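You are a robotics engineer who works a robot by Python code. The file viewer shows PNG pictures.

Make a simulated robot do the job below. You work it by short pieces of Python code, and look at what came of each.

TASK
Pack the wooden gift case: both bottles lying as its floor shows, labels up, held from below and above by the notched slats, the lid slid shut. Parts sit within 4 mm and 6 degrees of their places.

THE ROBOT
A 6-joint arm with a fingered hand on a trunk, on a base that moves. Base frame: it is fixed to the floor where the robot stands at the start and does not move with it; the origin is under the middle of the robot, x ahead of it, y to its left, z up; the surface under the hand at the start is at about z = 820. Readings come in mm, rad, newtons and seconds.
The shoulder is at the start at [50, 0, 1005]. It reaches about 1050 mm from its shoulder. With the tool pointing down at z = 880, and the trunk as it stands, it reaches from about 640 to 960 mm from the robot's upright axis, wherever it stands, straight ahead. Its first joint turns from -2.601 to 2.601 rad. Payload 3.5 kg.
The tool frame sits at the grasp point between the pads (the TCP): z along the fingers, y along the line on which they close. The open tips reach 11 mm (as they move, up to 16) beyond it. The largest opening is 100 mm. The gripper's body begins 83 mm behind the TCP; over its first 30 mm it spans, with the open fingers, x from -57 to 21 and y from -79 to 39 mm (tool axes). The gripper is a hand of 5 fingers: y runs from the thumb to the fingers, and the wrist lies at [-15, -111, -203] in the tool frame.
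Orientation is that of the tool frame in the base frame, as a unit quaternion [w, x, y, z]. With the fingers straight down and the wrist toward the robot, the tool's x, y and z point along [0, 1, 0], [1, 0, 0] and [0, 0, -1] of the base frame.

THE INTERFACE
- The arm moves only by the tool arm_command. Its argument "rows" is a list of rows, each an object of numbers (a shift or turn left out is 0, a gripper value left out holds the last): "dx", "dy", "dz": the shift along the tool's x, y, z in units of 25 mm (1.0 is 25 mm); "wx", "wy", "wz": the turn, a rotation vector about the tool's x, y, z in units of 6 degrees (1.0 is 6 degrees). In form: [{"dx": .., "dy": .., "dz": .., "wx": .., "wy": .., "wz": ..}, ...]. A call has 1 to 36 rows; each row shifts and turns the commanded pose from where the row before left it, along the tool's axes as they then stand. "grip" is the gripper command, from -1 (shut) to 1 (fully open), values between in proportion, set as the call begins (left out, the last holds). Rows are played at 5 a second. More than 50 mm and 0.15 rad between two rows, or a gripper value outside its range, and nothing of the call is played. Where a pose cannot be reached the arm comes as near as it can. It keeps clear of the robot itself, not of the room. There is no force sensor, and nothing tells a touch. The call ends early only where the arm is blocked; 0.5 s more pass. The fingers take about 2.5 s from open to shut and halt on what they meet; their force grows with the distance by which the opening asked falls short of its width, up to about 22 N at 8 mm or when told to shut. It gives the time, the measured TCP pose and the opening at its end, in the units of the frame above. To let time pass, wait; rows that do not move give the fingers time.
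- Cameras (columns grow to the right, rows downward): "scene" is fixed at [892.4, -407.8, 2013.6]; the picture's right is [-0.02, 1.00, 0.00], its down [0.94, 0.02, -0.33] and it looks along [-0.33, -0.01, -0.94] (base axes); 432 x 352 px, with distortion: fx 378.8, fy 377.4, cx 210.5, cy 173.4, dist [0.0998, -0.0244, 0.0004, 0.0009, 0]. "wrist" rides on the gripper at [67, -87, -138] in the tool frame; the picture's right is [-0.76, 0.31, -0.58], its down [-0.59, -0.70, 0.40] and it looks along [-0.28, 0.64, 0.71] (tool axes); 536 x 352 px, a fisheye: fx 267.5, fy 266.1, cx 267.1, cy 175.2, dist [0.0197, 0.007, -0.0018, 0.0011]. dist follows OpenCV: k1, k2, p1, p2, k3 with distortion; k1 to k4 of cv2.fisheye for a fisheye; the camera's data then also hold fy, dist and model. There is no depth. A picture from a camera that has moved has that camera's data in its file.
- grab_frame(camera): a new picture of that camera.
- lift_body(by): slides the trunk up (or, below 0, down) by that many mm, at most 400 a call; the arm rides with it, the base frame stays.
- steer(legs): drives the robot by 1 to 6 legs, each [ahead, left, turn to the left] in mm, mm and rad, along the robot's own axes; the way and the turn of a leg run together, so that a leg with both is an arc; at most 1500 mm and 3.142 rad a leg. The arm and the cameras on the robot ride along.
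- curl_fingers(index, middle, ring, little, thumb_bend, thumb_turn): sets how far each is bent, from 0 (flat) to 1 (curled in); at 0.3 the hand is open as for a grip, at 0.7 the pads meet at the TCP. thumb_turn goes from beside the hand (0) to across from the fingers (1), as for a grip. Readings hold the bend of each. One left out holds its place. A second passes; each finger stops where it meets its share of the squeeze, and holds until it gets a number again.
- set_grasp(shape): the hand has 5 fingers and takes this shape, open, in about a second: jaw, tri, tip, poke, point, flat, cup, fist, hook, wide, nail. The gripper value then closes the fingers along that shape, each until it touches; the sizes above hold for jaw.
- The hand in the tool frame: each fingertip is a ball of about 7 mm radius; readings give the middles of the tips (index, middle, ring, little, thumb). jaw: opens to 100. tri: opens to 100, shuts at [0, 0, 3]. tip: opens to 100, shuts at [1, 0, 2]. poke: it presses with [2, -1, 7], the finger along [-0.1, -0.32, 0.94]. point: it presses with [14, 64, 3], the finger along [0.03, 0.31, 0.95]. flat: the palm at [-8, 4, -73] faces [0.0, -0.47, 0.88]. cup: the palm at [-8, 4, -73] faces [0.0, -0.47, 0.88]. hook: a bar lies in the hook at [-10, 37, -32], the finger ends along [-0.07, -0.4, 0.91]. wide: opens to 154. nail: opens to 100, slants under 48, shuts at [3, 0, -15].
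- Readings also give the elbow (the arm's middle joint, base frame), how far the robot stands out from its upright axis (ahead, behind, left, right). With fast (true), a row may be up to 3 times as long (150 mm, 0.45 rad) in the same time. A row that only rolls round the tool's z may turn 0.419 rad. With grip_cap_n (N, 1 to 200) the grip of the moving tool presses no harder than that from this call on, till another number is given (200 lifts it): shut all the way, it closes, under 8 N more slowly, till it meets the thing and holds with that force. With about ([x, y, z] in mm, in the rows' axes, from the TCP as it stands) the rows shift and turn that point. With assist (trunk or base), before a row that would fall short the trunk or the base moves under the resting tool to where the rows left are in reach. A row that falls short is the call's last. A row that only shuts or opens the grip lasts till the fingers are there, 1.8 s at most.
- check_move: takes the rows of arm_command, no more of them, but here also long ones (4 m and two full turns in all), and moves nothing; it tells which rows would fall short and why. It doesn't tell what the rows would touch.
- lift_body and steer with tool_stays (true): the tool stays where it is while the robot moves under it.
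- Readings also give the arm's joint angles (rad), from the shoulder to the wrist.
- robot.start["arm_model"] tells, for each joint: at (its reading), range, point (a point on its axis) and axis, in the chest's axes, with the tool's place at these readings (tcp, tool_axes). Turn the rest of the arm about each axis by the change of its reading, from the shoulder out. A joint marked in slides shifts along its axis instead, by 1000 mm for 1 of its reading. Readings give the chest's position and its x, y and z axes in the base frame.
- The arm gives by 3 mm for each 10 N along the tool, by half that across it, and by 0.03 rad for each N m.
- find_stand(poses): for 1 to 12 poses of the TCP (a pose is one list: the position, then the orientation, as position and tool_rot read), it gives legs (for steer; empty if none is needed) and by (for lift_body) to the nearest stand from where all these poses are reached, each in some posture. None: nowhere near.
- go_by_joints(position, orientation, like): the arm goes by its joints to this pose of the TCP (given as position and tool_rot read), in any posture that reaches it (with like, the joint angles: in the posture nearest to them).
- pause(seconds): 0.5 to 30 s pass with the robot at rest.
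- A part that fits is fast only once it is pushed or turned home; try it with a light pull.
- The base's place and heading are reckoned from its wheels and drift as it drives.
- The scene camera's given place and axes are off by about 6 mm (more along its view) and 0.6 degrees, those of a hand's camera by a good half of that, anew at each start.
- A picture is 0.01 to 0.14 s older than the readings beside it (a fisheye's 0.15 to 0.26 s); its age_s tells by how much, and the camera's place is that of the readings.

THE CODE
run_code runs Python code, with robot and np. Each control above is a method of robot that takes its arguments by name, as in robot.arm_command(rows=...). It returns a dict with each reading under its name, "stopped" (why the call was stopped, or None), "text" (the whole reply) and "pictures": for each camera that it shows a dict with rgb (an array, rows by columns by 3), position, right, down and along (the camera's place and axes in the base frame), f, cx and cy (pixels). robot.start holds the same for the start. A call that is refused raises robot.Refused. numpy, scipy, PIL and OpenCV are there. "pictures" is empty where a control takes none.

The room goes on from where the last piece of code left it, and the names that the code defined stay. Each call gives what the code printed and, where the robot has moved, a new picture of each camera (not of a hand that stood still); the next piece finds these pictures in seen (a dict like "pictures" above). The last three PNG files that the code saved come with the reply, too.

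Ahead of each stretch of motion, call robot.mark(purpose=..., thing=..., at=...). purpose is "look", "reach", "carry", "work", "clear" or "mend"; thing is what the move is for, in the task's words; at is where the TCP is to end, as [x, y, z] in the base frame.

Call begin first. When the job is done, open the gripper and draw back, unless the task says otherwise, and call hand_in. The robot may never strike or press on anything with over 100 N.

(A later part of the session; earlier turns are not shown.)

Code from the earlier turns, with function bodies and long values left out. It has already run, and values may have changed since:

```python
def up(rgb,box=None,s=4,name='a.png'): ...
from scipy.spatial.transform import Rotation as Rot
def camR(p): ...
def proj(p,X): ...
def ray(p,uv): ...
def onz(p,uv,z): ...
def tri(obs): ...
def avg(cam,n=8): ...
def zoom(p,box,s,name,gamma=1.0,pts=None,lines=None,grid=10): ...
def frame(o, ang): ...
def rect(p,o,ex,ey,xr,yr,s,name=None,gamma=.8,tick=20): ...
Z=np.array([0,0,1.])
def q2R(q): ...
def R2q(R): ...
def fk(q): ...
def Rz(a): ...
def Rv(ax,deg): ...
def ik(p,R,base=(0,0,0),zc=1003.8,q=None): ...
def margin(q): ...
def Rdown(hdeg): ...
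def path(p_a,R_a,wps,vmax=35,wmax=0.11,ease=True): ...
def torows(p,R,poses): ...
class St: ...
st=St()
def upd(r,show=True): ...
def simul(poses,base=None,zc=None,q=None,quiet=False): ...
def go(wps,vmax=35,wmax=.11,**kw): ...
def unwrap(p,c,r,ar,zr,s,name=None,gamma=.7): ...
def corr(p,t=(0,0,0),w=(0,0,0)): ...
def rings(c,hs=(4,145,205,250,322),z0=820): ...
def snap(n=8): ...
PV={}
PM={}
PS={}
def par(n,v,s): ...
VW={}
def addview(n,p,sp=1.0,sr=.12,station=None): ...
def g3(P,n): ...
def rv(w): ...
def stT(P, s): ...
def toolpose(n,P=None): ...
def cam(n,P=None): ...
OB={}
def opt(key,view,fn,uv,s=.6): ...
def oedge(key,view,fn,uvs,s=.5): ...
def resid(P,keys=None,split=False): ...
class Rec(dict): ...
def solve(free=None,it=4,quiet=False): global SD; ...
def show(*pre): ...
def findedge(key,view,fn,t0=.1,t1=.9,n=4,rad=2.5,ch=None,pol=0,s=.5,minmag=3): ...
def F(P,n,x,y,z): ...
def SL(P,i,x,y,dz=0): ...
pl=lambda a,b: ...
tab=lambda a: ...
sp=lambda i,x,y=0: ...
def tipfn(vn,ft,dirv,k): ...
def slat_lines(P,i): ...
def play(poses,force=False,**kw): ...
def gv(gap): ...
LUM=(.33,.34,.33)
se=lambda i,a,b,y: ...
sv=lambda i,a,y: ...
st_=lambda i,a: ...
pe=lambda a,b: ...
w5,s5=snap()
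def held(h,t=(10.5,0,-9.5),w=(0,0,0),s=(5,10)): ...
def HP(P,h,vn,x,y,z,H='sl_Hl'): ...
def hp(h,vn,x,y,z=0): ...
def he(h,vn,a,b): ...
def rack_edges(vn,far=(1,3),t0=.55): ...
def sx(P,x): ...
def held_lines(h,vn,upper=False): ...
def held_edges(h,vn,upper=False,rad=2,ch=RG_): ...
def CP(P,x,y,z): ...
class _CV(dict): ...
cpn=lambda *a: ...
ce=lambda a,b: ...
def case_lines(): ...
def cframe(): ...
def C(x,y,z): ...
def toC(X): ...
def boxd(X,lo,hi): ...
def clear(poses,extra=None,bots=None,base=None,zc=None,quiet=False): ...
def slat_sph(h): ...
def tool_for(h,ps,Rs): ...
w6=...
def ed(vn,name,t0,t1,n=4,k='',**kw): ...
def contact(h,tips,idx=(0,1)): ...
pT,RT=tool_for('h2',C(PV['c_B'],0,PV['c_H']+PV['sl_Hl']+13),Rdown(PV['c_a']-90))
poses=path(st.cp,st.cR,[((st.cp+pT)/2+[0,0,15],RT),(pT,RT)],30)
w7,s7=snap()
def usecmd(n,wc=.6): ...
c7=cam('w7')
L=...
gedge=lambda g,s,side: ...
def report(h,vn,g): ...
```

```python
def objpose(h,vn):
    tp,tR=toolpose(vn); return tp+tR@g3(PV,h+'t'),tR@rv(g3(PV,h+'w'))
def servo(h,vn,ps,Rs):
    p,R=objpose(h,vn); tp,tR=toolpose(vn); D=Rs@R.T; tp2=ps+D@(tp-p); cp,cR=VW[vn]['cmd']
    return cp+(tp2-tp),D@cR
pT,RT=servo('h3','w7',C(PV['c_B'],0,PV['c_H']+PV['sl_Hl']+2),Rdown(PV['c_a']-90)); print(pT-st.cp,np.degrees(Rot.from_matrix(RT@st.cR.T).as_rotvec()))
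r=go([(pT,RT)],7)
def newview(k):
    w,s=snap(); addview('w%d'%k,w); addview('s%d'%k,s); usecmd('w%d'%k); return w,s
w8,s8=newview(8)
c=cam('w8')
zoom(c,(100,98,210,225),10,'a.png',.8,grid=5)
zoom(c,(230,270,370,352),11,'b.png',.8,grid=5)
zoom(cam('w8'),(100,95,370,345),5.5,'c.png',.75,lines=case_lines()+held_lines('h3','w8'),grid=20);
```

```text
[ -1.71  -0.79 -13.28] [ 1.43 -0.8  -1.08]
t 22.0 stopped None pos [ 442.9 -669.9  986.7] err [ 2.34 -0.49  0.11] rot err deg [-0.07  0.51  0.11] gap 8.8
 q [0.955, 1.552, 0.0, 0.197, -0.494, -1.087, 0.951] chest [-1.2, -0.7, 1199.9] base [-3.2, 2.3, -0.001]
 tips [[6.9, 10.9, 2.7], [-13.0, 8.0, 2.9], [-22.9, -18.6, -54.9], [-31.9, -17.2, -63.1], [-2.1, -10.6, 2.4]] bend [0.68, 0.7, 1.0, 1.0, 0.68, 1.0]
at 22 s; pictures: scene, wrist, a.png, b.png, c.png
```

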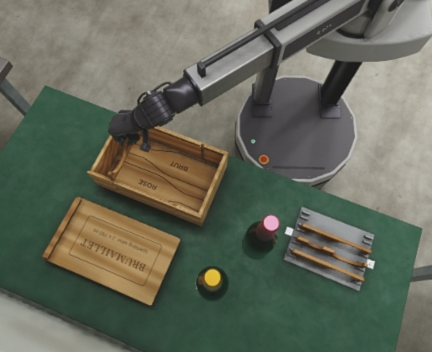

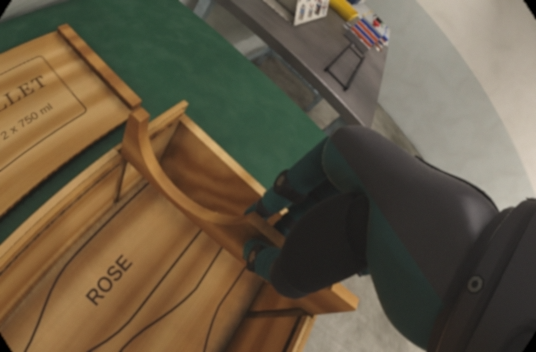

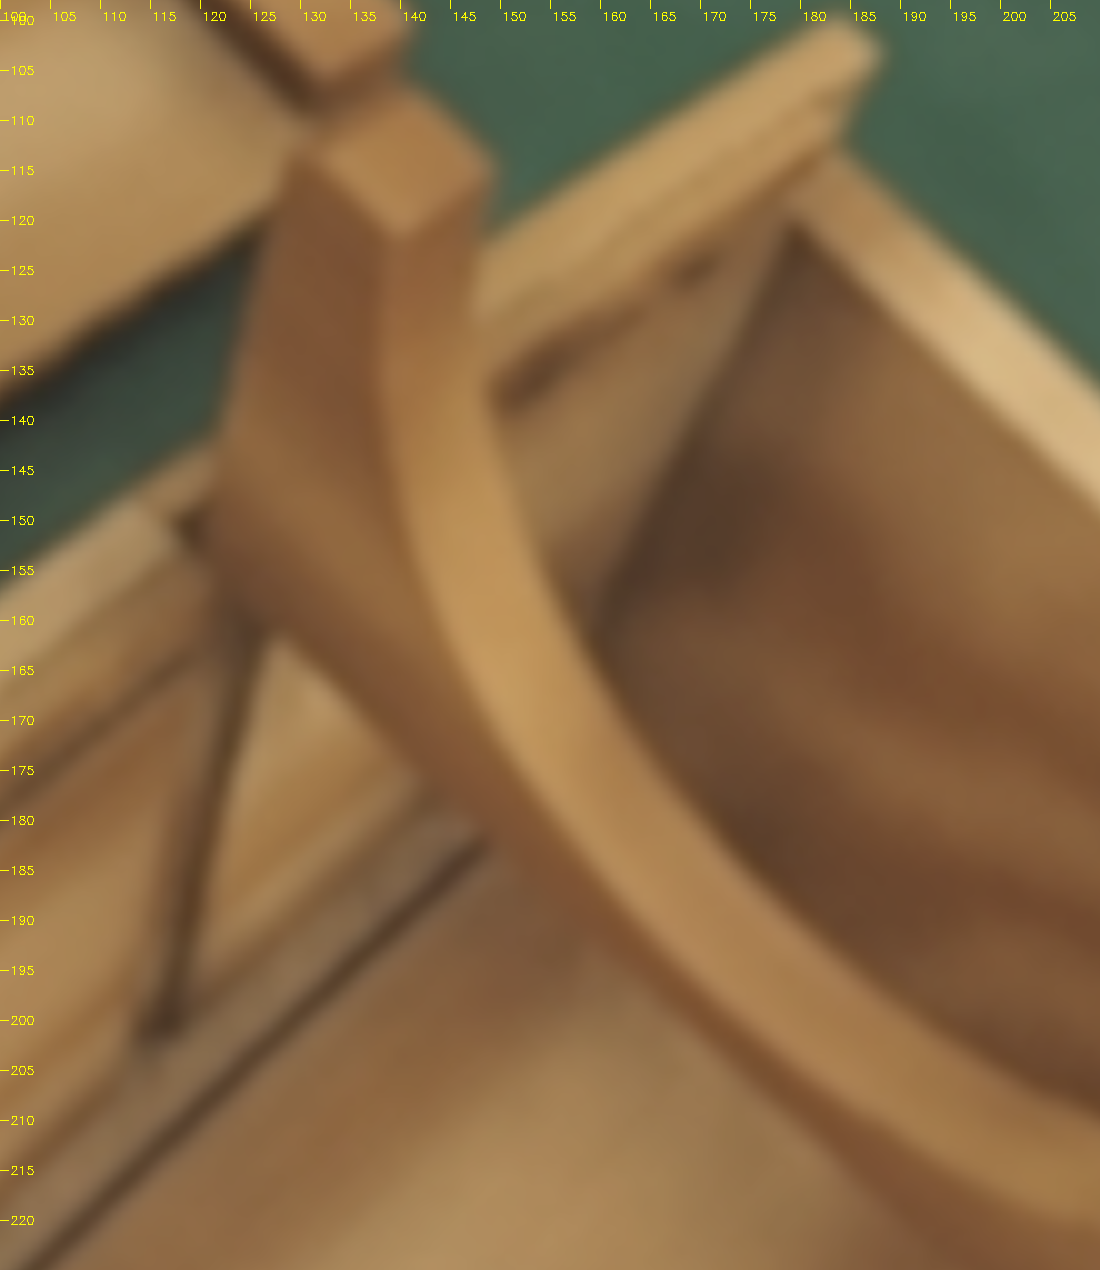

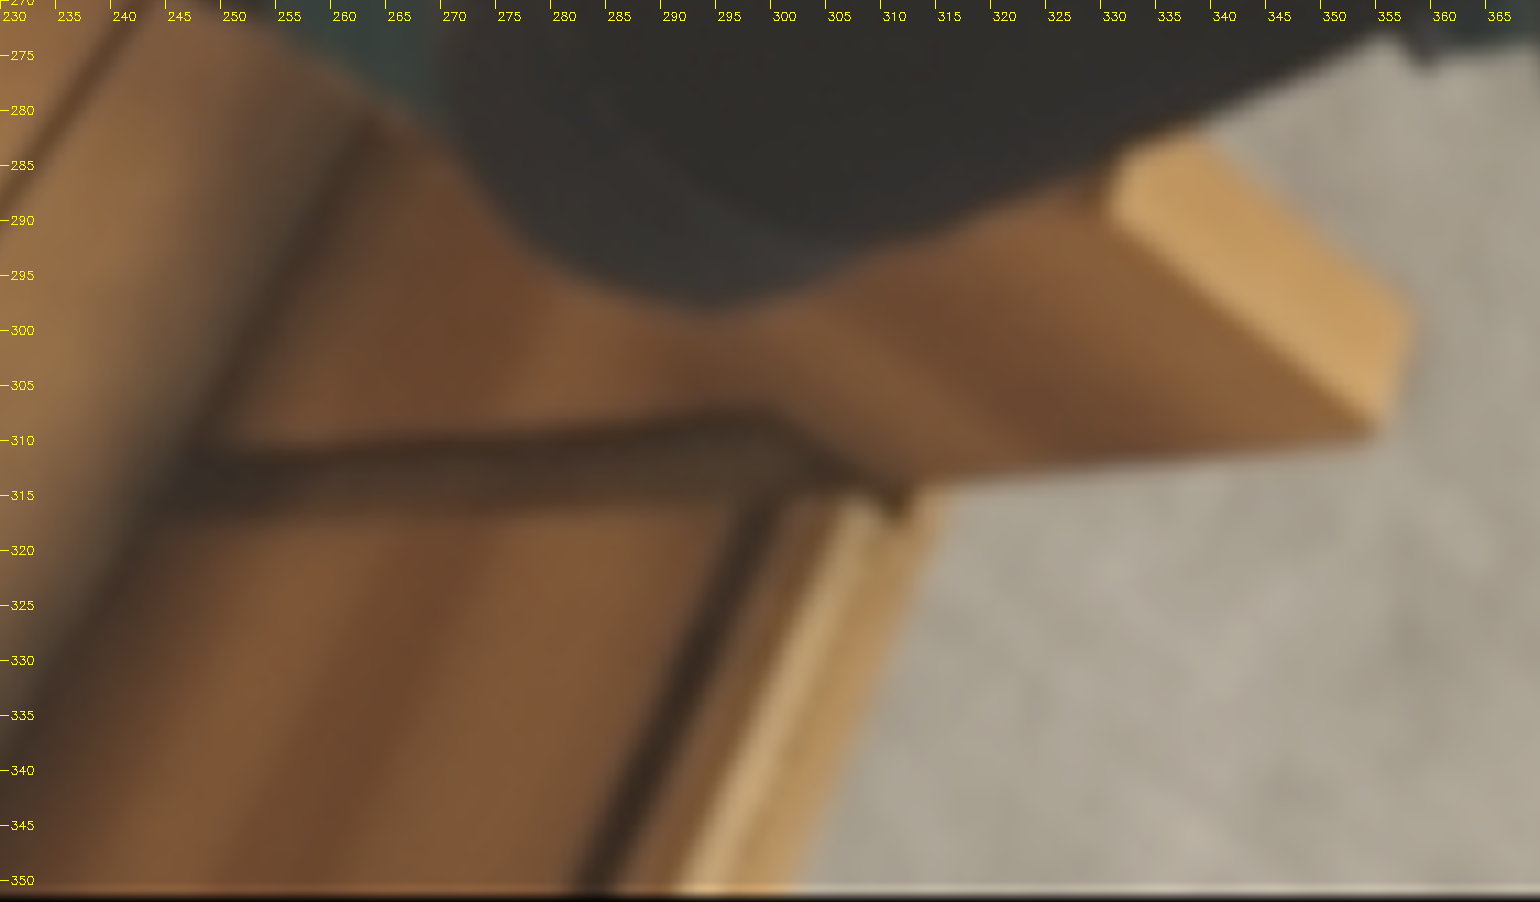

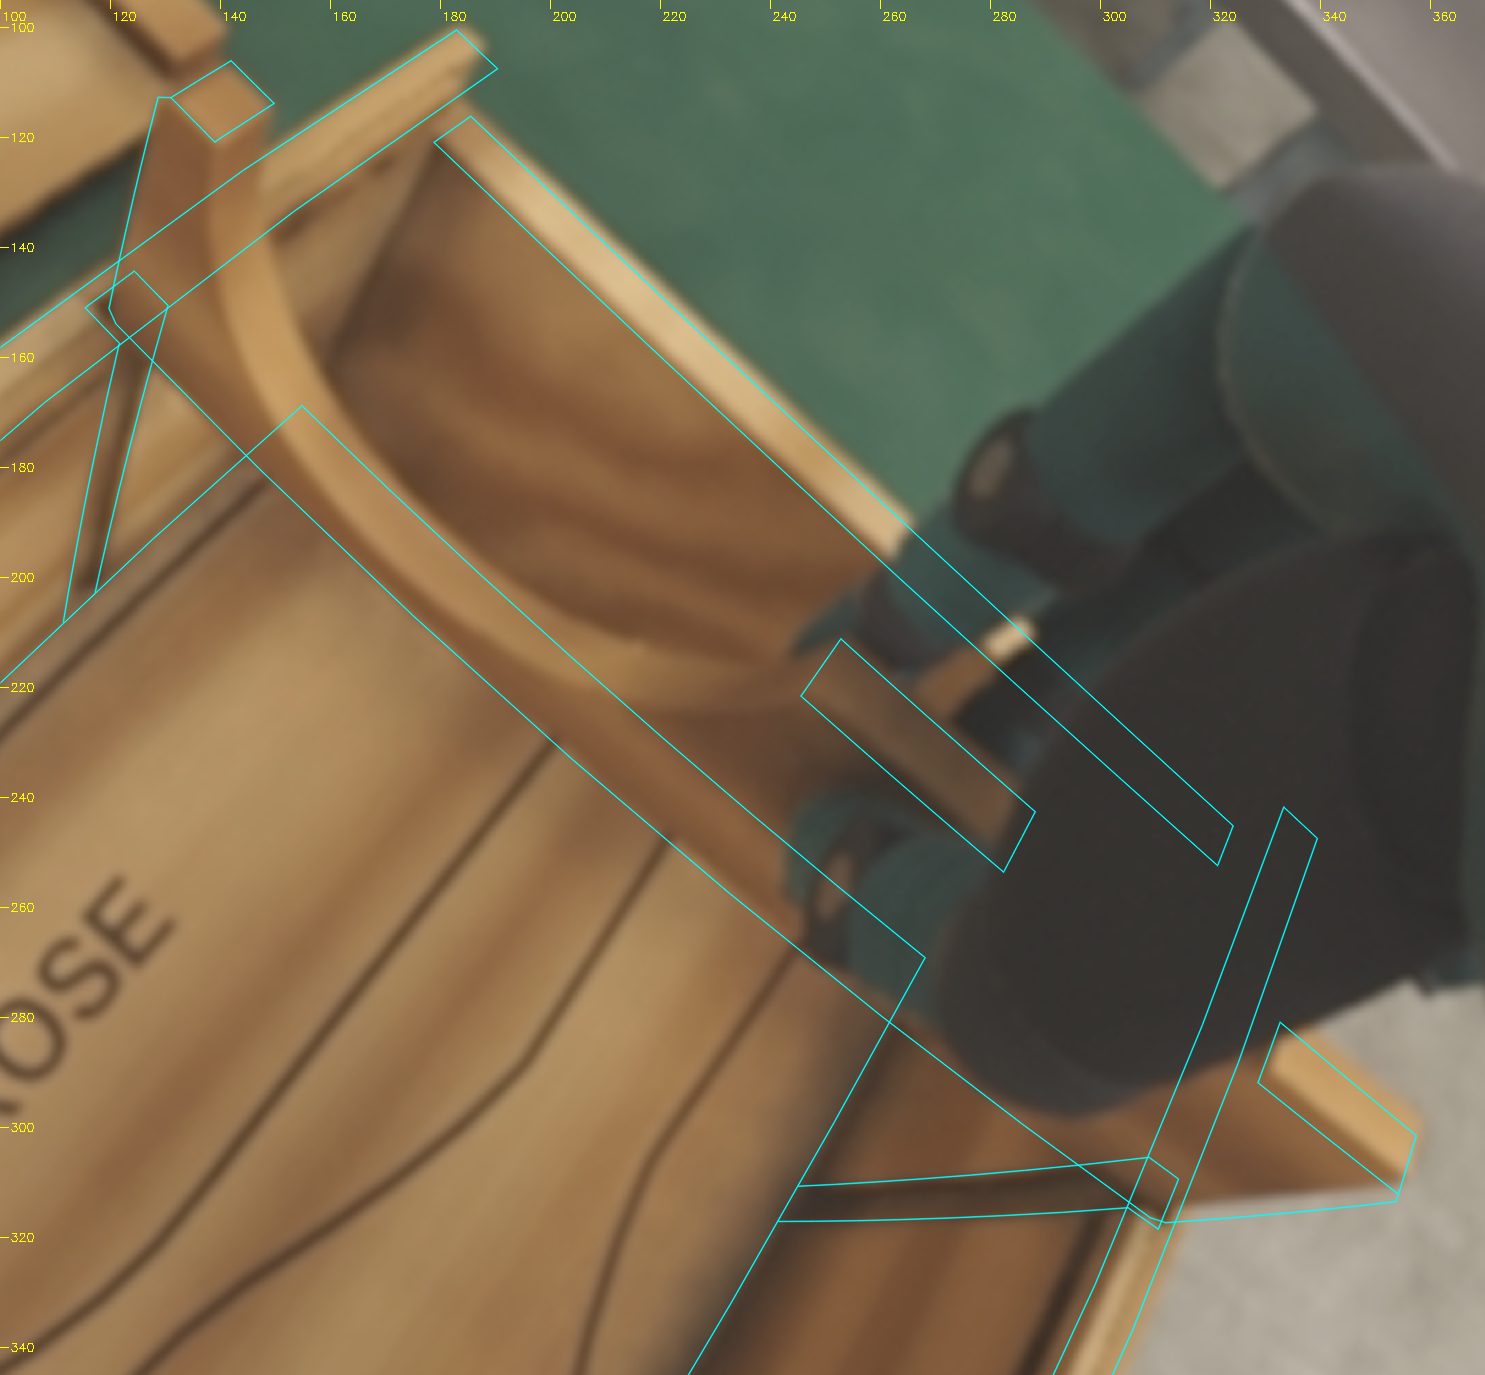

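```python
Ms=[]
for n,p in VW.items():
    if p['model']=='fisheye':
        tp,tR=p['tool']; t=tR.T@(p['position']-tp); M=camR(p)@tR; Ms.append((t,M))
        print(n,t,np.degrees(Rot.from_matrix(M@Ms[0][1].T).as_rotvec()))
```

```text
w0 [  66.4  -86.  -137.7] [ 0.  0. -0.]
w1 [  65.1  -87.4 -137.7] [-0.02 -0.1  -0.02]
w2 [  64.4   -87.11 -137.81] [ 0.01  0.15 -0.07]
w3 [  65.5   -86.4  -137.22] [-0.03  0.05 -0.04]
w4 [  64.69  -86.67 -138.83] [-0.1   0.05 -0.06]
w5 [  65.99  -87.35 -138.82] [ 0.11  0.15 -0.1 ]
w6 [  66.37  -85.16 -136.85] [ 0.07 -0.01  0.08]
w7 [  67.04  -85.41 -137.79] [ 0.01 -0.19 -0.04]
w8 [  65.12  -83.86 -138.53] [-0.02  0.04  0.02]
at 22 s; pictures: none, as the robot has not moved
```

```python
MT=np.mean([m[0] for m in Ms],0); MR=Rot.from_matrix(np.array([m[1] for m in Ms])).mean().as_matrix()
def rigid(p):
    if p['model']!='fisheye' or p.get('rigid'): return
    tp,tR=p['tool']; Rc=Rot.from_matrix(camR(p).T@MR).as_matrix(); R=Rot.from_matrix(np.array([tR,Rc])).mean().as_matrix()
    t=(tp+p['position']-R@MT)/2; p['tool']=(t,R); p['position']=t+R@MT; p['right'],p['down'],p['along']=MR@R.T; p['rigid']=True
def usecmd(n,wc=.4):
    p=VW[n]
    if p.get('cmd') is None: return
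    d=(p['cmd'][0]-p['tool'][0])*wc
    for i,k in enumerate('xyz'): PM[n+'t'+k]=d[i]; PV[n+'t'+k]=d[i]; PS[n+'t'+k]=.8; PS[n+'w'+k]=.12
for n,p in VW.items():
    if p['model']=='fisheye': rigid(p); usecmd(n)
STATION=None
def newview(k,n=8):
    w,s=snap(n); rigid(w); addview('w%d'%k,w,station=STATION); addview('s%d'%k,s); usecmd('w%d'%k); return w,s
held('h4',g3(PV,'h3t'),g3(PV,'h3w')); contact('h4',w8['r']['fingertips'])
for j,(a,uv) in enumerate([(('d',-1),(140.3,121.8)),(('d',1),(149.8,115)),(('a',-1),(330.7,289.8)),(('Lb',-1),(131.5,113.7)),(('Lb',1),(142,107)),(('-Lb',-1),(355.6,309)),(('-Lb',1),(359,298.6))]): opt('h4_%d'%j,'w8',hp('h4','w8',*a),uv,.8)
L=[(('-L+TE','W-T','E'),(179.5,119.8)),(('B+gw','-W+T','H'),(306.6,314.5)),(('B+gw','-W+T-gd','H'),(311.8,318))]
for j,(a,uv) in enumerate(L): opt('c8_%d'%j,'w8',cpn(*a),uv,.7)
solve()
def B_edges(vn,h,g3t=(.15,.8),bot=True):
    findedge(vn+'g1',vn,gedge('B','-','-'),.1,.8,4,ch=LUM,rad=2); findedge(vn+'g2',vn,gedge('B','+','-'),.2,.8,4,ch=LUM,rad=2); findedge(vn+'g3',vn,gedge('B','-','+'),*g3t,4,ch=LUM,rad=1.5,pol=1)
    ed(vn,'far',.4,.74,5); ed(vn,'far',.88,.98,2,k='2'); ed(vn,'endm',.08,.55); ed(vn,'endmi',.08,.55); ed(vn,'near',.68,.75,2,ch=(1,0,-1)); ed(vn,'neari',.68,.75,2)
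    e=lambda k,a,b,*x,**kw: findedge(h+k,vn,he(h,vn,a,b),*x,rad=2,**kw)
    e('vp',('E',-1,0),('E',-1,1),.25,.6,2,ch=LUM); e('vm',('-E',-1,0),('-E',-1,1),.1,.8,3,ch=LUM); e('b1',(78,-1,1),(92,-1,1),0,1,2,ch=LUM); e('b2',(5,-1,1),(25,-1,1),0,1,2,ch=LUM); e('tn',(-98,-1,0),(-75,-1,0),0,1,2,ch=LUM); e('b3',(-99,-1,1),(-90,-1,1),0,1,1,ch=LUM)
for _ in range(2): B_edges('w8','h4'); solve()
show('wt','zt','c_','sl','h3','h4','w8'); report('h3','w7','B'); report('h4','w8','B')
zoom(cam('w8'),(100,95,370,345),5.5,'c.png',.75,lines=case_lines()+held_lines('h4','w8'),grid=20);
```

```text
rms 0.54 worst [('w3s1f', np.float64(2.0)), ('h3sb', np.float64(2.0)), ('h3_7', np.float64(1.7)), ('mw0_2', np.float64(1.5)), ('c6_5', np.float64(1.5)), ('mw2_4', np.float64(1.5))]
rms 0.54 worst [('h3sb', np.float64(2.0)), ('w3s1f', np.float64(2.0)), ('h3_7', np.float64(1.7)), ('c6_5', np.float64(1.5)), ('mw0_2', np.float64(1.5)), ('mw2_4', np.float64(1.5))]
rms 0.54 worst [('h3sb', np.float64(2.0)), ('w3s1f', np.float64(2.0)), ('h3_7', np.float64(1.7)), ('c6_5', np.float64(1.5)), ('mw0_2', np.float64(1.5)), ('mw2_4', np.float64(1.5))]
wtx=0.75±0.91  wty=-5.80±0.86  wtz=-0.09±1.32  zt=820.23±1.86  sl_L=103.24±0.29  sl_T=4.68±0.07  sl_Hl=50.38±0.56  sl_Hu=51.28±0.64  sl_a=-71.63±0.40  sl_b=-26.25±0.43  sl_c=5.12±0.48  sl_d=94.05±0.61  sl_bv=0.30±0.00  sl_E=103.66±0.56  sl_ch=1.81±0.31  c_x=486.24±0.85  c_y=-579.86±0.83  c_a=-20.75±0.13  c_L=182.79±0.64  c_W=109.75±0.44  c_T=10.26±0.19  c_H=125.53±1.67  c_F=9.28±2.14  c_E=111.62±1.72  c_A=100.51±0.63  c_B=-100.19±0.48  c_gw=4.85±0.14  c_gd=6.94±0.42  c_TE=10.37±0.21  c_bl=162.48±0.77  c_bv=48.62±0.42  c_br=42.36±0.51  c_nr=20.01±0.52  c_bo=1.11±0.55  h3tx=9.06±0.87  h3wx=0.51±0.47  h3ty=2.18±0.63  h3wy=-2.82±0.40  h3tz=-10.00±1.44  h3wz=10.07±0.28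  w8tx=-1.15±0.53  w8wx=-0.03±0.11  w8ty=-0.12±0.56  w8wy=0.01±0.11  w8tz=-1.00±0.50  w8wz=0.01±0.09  h4tx=8.95±0.93  h4wx=0.61±0.46  h4ty=1.62±0.65  h4wy=-2.31±0.55  h4tz=-10.00±1.45  h4wz=8.87±0.35
('E', 0, 1) [  1.98 104.78  14.38]
('-E', 0, 1) [  -1.66 -102.51   15.43]
('E', 0, 0) [  3.35 105.02  64.74]
('-E', 0, 0) [  -0.29 -102.27   65.79]
('E', 0, 1) [  0.47 102.8    0.76]
('-E', 0, 1) [  -2.77 -104.5    -0.2 ]
('E', 0, 0) [  0.57 102.56  51.14]
('-E', 0, 0) [  -2.68 -104.73   50.18]
at 22 s; pictures: c.png
```

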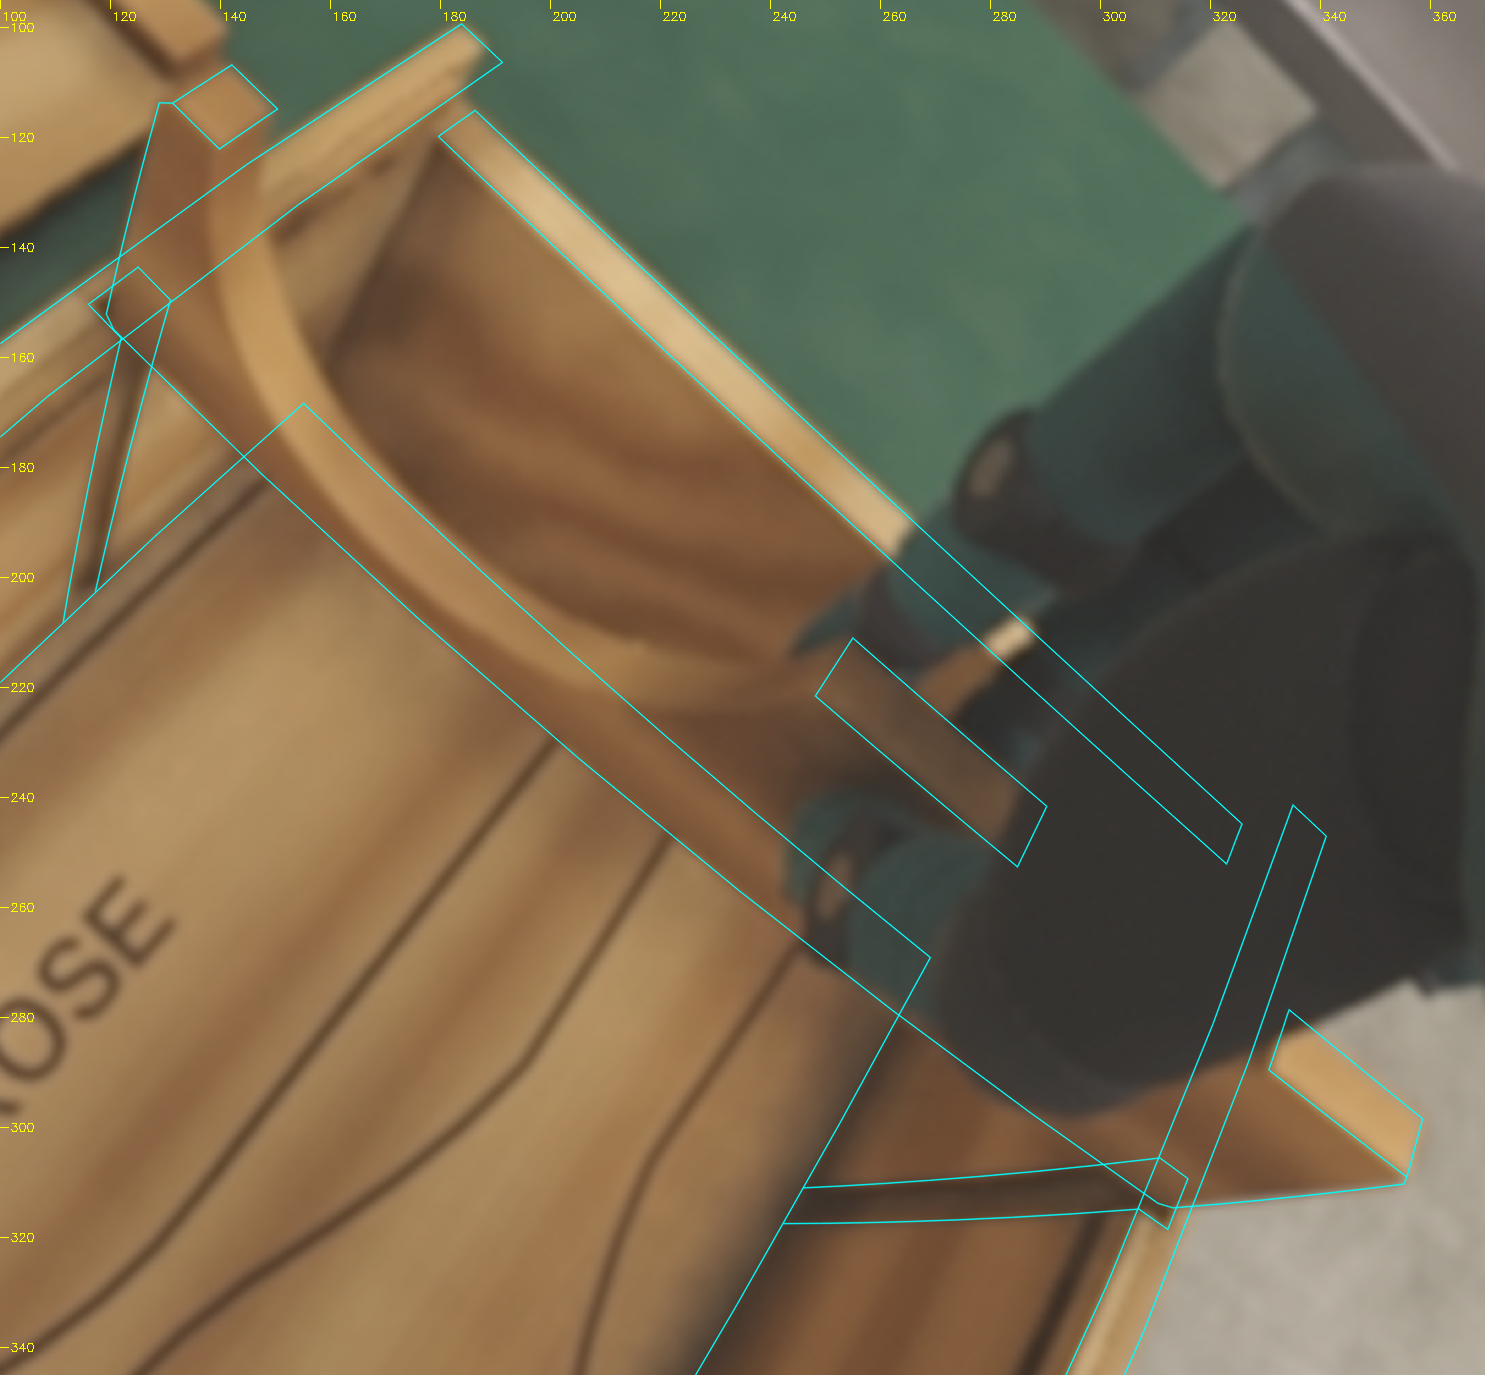

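```python
robot.mark(purpose='work',thing='lower notched slat',at=[441,-669,871])
Rs=Rdown(PV['c_a']-90)
p1,R1=servo('h4','w8',C(PV['c_B']-.2,0,PV['c_H']+PV['sl_Hl']+1),Rs); print(p1-st.cp,np.degrees(Rot.from_matrix(R1@st.cR.T).as_rotvec()))
r=play([(p1,R1),(p1-Z*1,R1),(p1-Z*3.5,R1),(p1-Z*7,R1)])
w9,s9=newview(9)
c=cam('w9')
zoom(c,(100,90,210,215),10,'a.png',.8,grid=5)
zoom(c,(230,270,370,352),11,'b.png',.8,grid=5)
zoom(cam('w9'),(100,85,370,335),5.5,'c.png',.75,lines=case_lines()+held_lines('h4','w9'),grid=20);
```

```text
[1.33 0.58 0.76] [ 0.2   0.21 -0.9 ]
t 23.2 stopped None pos [ 442.9 -669.5  985.1] err [ 1.01 -0.66  4.75] rot err deg [0.09 0.14 0.21] gap 8.8
 q [0.949, 1.55, 0.0, 0.201, -0.497, -1.1, 0.97] chest [-1.4, -0.1, 1200.0] base [-3.2, 2.3, -0.001]
 tips [[6.9, 10.9, 2.7], [-9.8, 6.3, 3.3], [-22.9, -18.6, -54.9], [-31.9, -17.2, -63.1], [-1.4, -9.7, 0.9]] bend [0.69, 0.7, 1.0, 1.0, 0.68, 1.0]
at 23 s; pictures: scene, wrist, a.png, b.png, c.png
```

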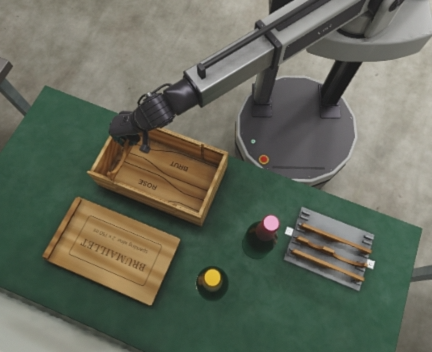

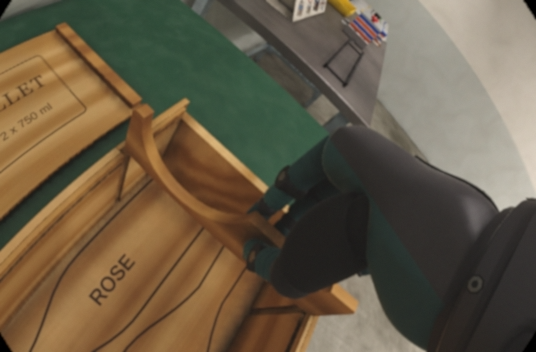

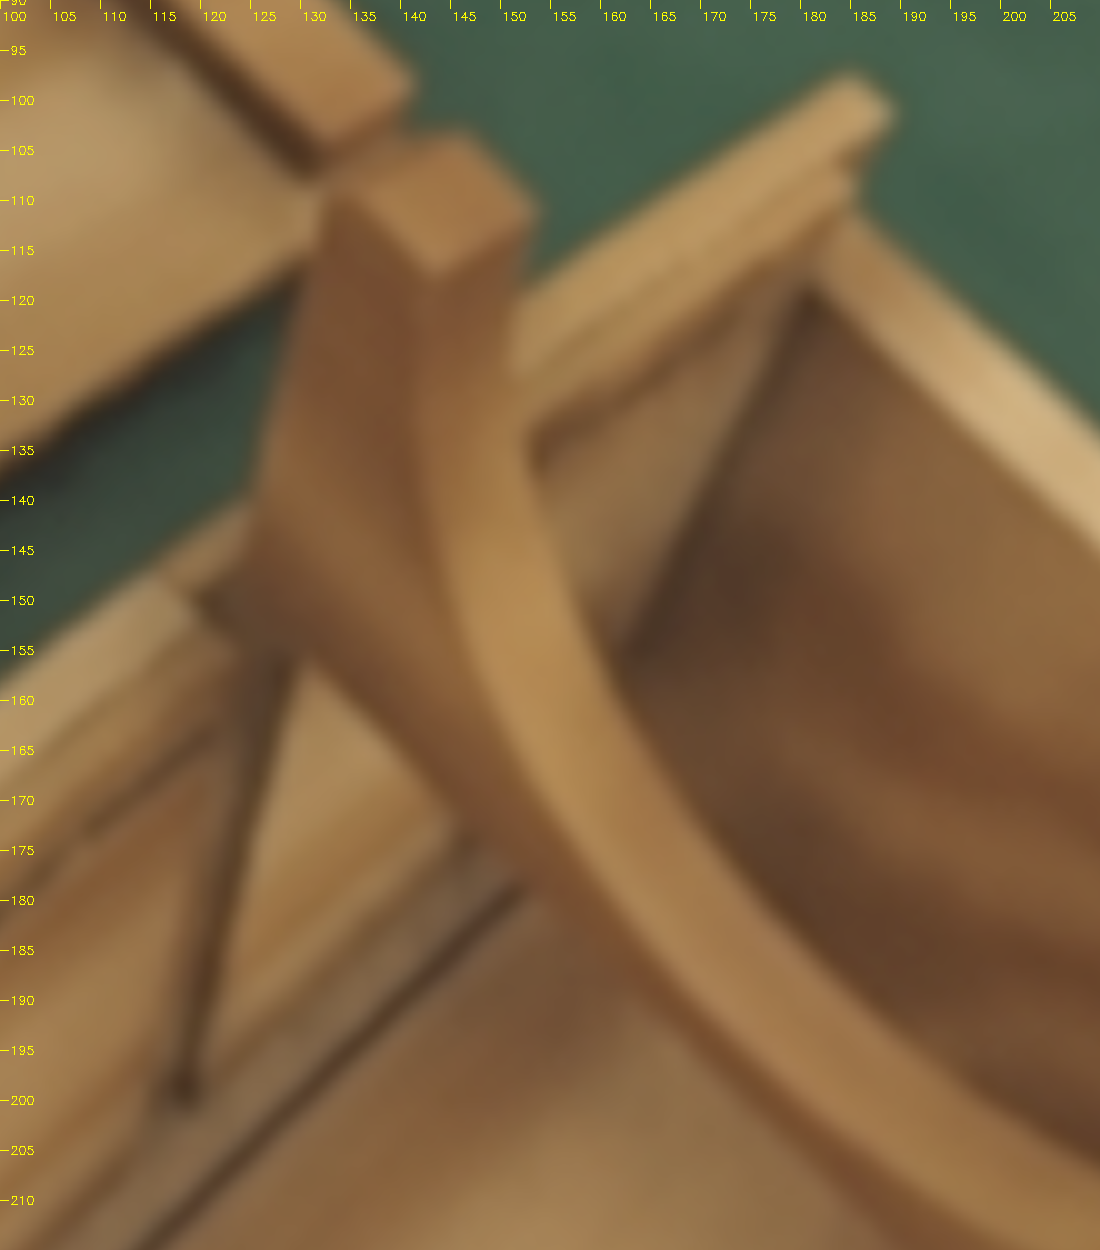

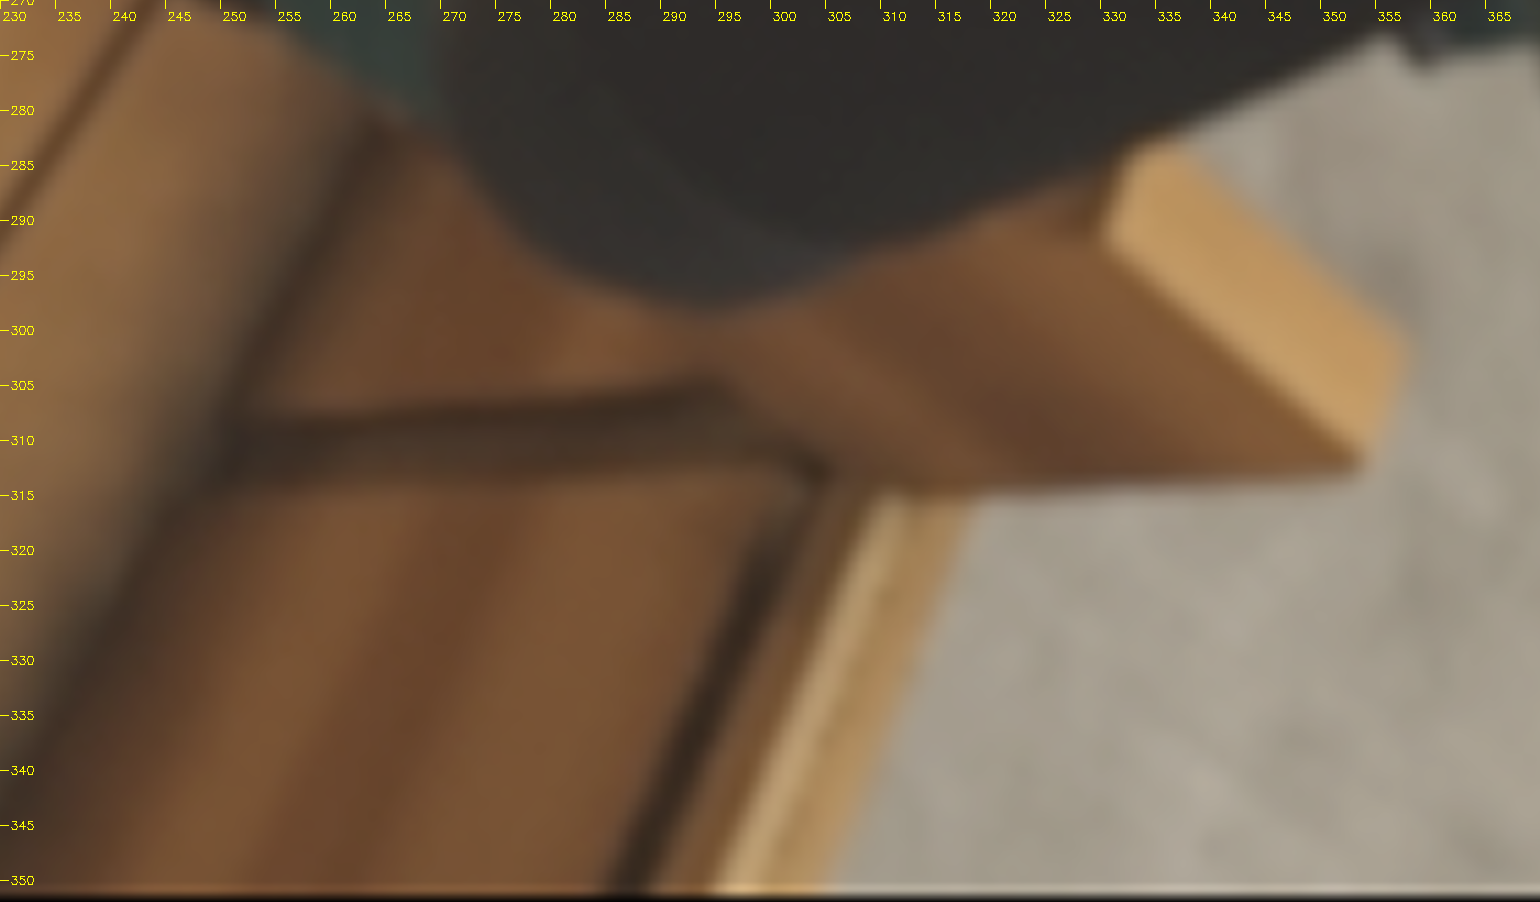

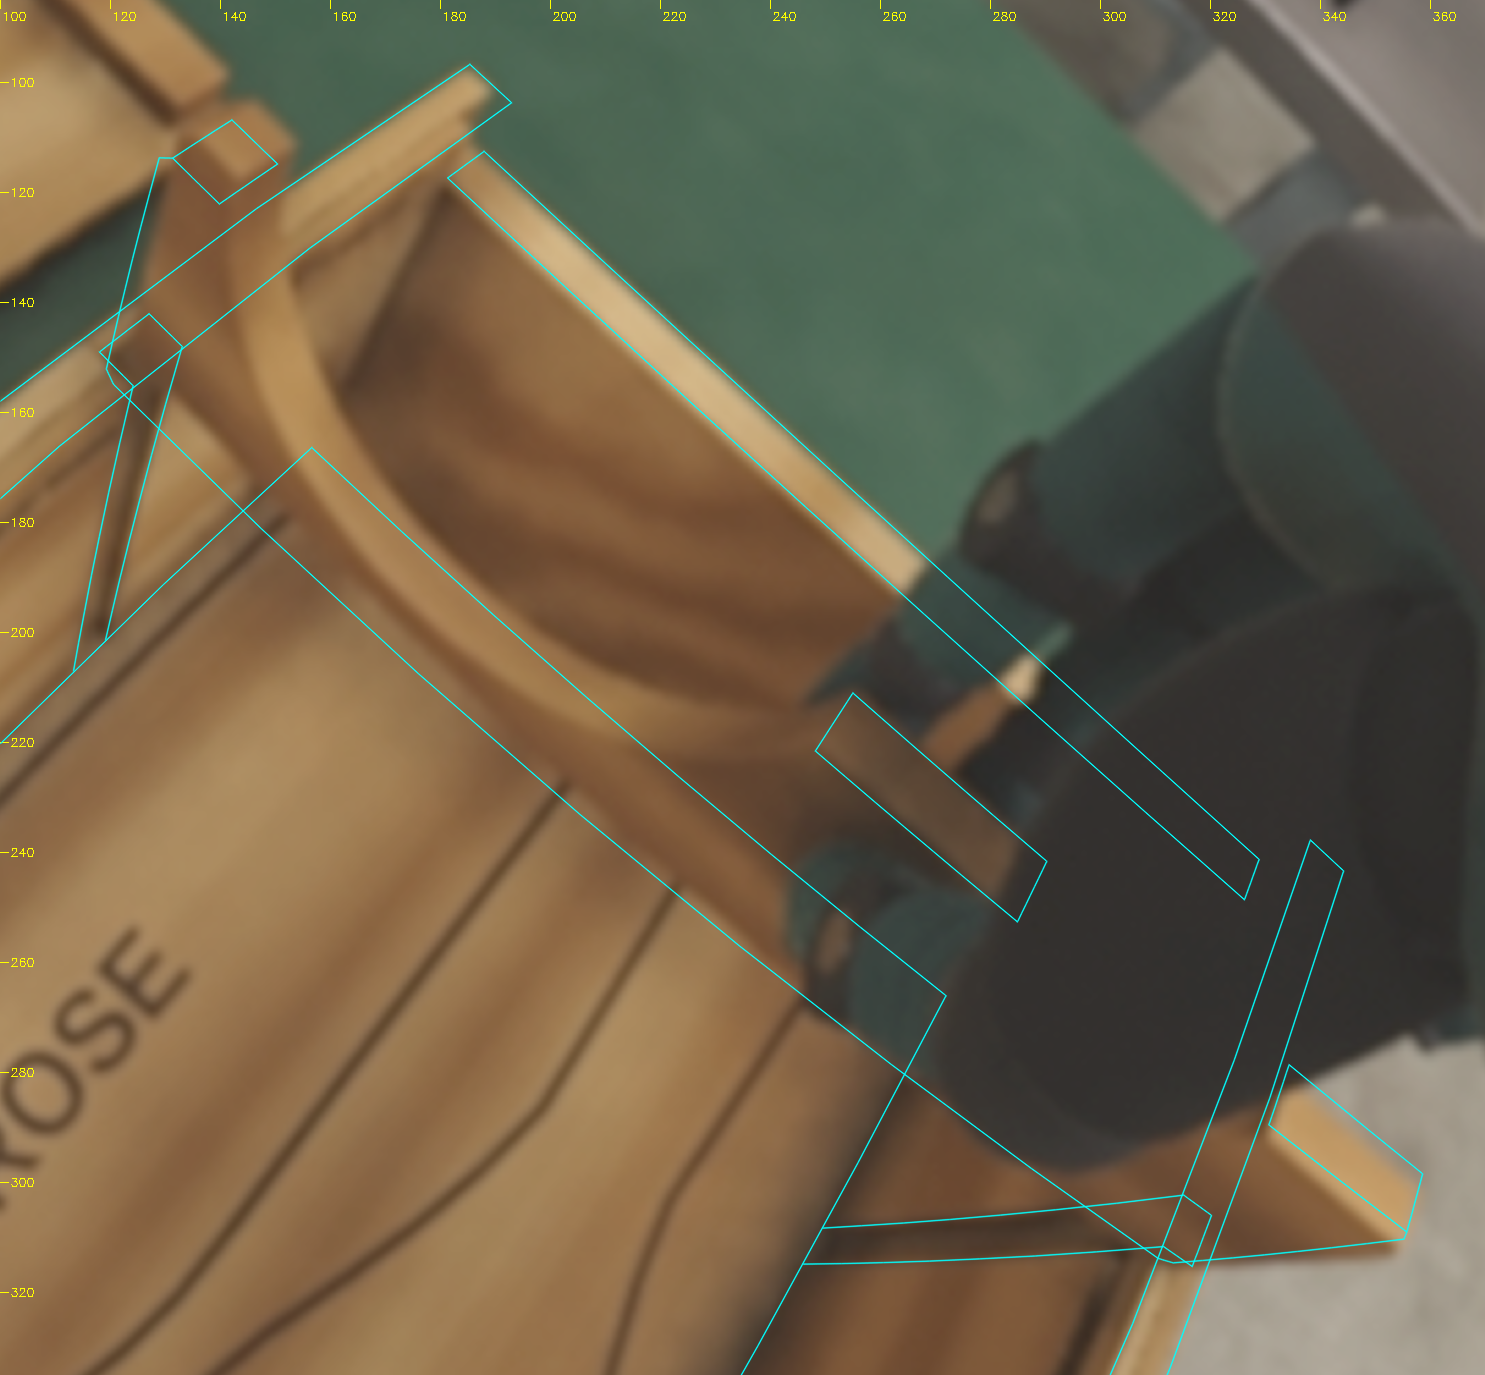

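```python
def freeview(n,s=3):
    for k in 'xyz': PM[n+'t'+k]=0; PV[n+'t'+k]=0; PS[n+'t'+k]=1.0
freeview('w9')
held('h5',g3(PV,'h4t'),g3(PV,'h4w')); contact('h5',w9['r']['fingertips'])
for j,(a,uv) in enumerate([(('d',-1),(143.7,118)),(('d',1),(154,111)),(('a',-1),(330.2,292)),(('Lb',-1),(135.3,109.7)),(('Lb',1),(146.3,103)),(('-Lb',-1),(354.2,312)),(('-Lb',1),(358.3,301.3))]): opt('h5_%d'%j,'w9',hp('h5','w9',*a),uv,.8)
opt('c9_0','w9',cpn('-L+TE','W-T','E'),(181,118.3),.7); opt('c9_1','w9',cpn('-L','W','H'),(185,96.7),.7)
solve()
for _ in range(2): B_edges('w9','h5'); solve()
show('c_H','c_g','h4','h5','w9'); report('h5','w9','B')
zoom(cam('w9'),(100,85,370,335),5.5,'c.png',.75,lines=case_lines()+held_lines('h5','w9'),grid=20);
```

```text
rms 0.53 worst [('h3sb', np.float64(2.0)), ('w3s1f', np.float64(2.0)), ('h3_7', np.float64(1.8)), ('h2_6', np.float64(1.5)), ('c6_5', np.float64(1.5)), ('mw0_2', np.float64(1.5))]
rms 0.52 worst [('h3sb', np.float64(2.1)), ('w3s1f', np.float64(2.0)), ('h3_7', np.float64(1.8)), ('h2_6', np.float64(1.5)), ('c6_5', np.float64(1.5)), ('mw0_2', np.float64(1.5))]
rms 0.52 worst [('h3sb', np.float64(2.1)), ('w3s1f', np.float64(2.0)), ('h3_7', np.float64(1.8)), ('h2_6', np.float64(1.5)), ('c6_5', np.float64(1.5)), ('mw0_2', np.float64(1.5))]
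c_H=125.74±1.64  c_gw=4.87±0.12  c_gd=6.89±0.42  h4tx=9.02±0.91  h4wx=0.59±0.45  h4ty=1.62±0.64  h4wy=-2.37±0.54  h4tz=-9.87±1.40  h4wz=8.91±0.34  w9tx=-0.48±0.49  w9wx=0.02±0.11  w9ty=0.30±0.52  w9wy=0.02±0.11  w9tz=-0.86±0.48  w9wz=-0.06±0.09  h5tx=8.82±0.91  h5wx=-1.22±0.46  h5ty=1.50±0.65  h5wy=-1.76±0.54  h5tz=-11.09±1.40  h5wz=10.33±0.34
('E', 0, 1) [ -3.11 104.35   1.33]
('-E', 0, 1) [   2.4  -102.85   -2.18]
('E', 0, 0) [ -1.86 103.53  51.72]
('-E', 0, 0) [   3.65 -103.67   48.21]
at 23 s; pictures: c.png
```

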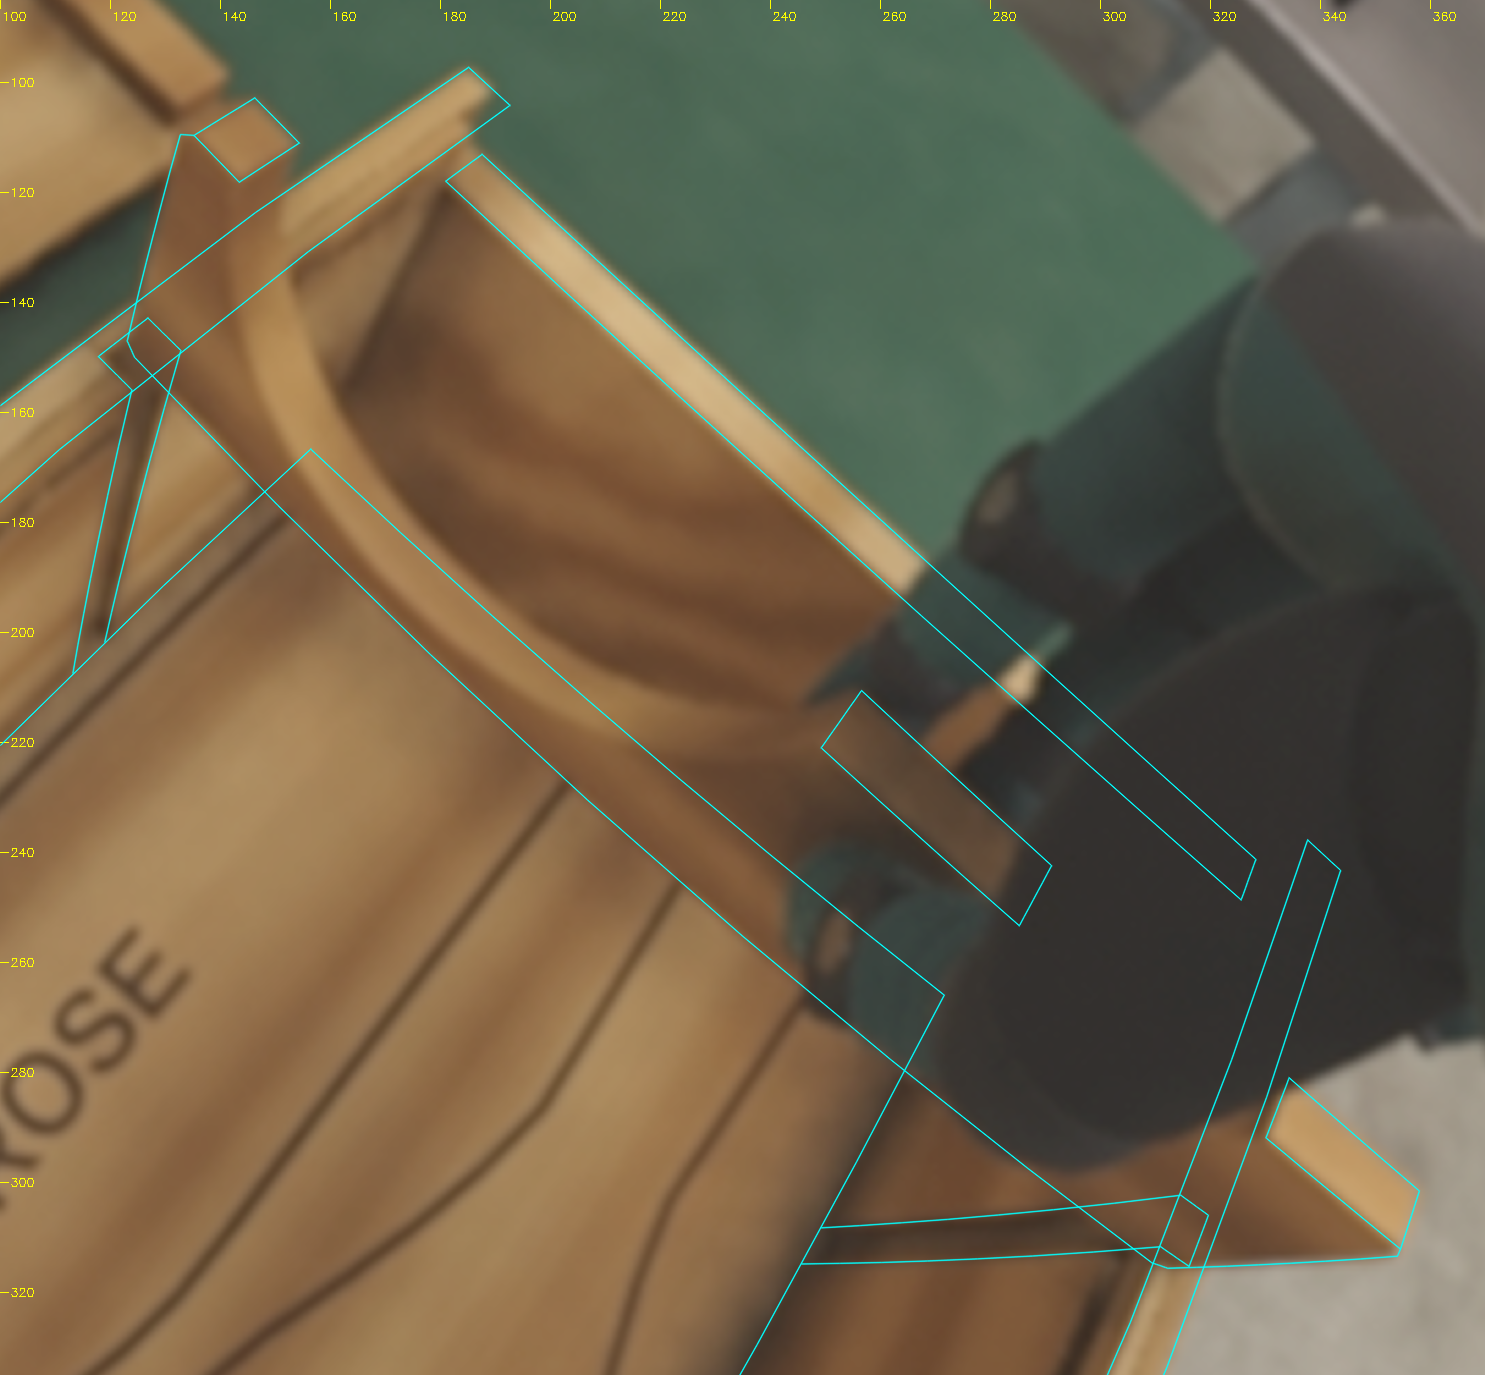

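```python
for n in ('w6','w7','w8','w9'):
    tp,tR=toolpose(n); cp,cR=VW[n]['cmd']; print(n,tp-cp,np.degrees(Rot.from_matrix(tR@cR.T).as_rotvec()))
def cmd_for(t,w,ps,Rs,ref):
    Rt=Rs@rv(np.array(w)).T; pt=ps-Rt@np.array(t)
    tp,tR=toolpose(ref); cp,cR=VW[ref]['cmd']
    return pt-(tp-cp),(tR@cR.T).T@Rt
o,U,V=cframe()
t=g3(PV,'h5t')+[0,0,.8]; w=np.array([-.5,-2.2,10.35])
Rs=Rv(U,1.8)@Rdown(PV['c_a']-90); print('far end dz',Rs[2,0]*103)
p1,R1=cmd_for(t,w,C(PV['c_B'],-.3,PV['c_H']+PV['sl_Hl']+4.8),Rs,'w8'); print(p1-st.cp,np.degrees(Rot.from_matrix(R1@st.cR.T).as_rotvec()))
```

```text
w6 [ 0.22 -0.31  1.73] [0.04 0.06 0.11]
w7 [ 2.18 -0.84  0.94] [0.1  0.24 0.4 ]
w8 [ 0.86 -1.77 -0.38] [-0.1   0.51  0.17]
w9 [ 1.42 -0.84  3.96] [0.13 0.16 0.15]
far end dz -3.235308185047214
[-0.42  0.24 10.72] [1.74 1.49 1.51]
at 23 s; pictures: none, as the robot has not moved
```

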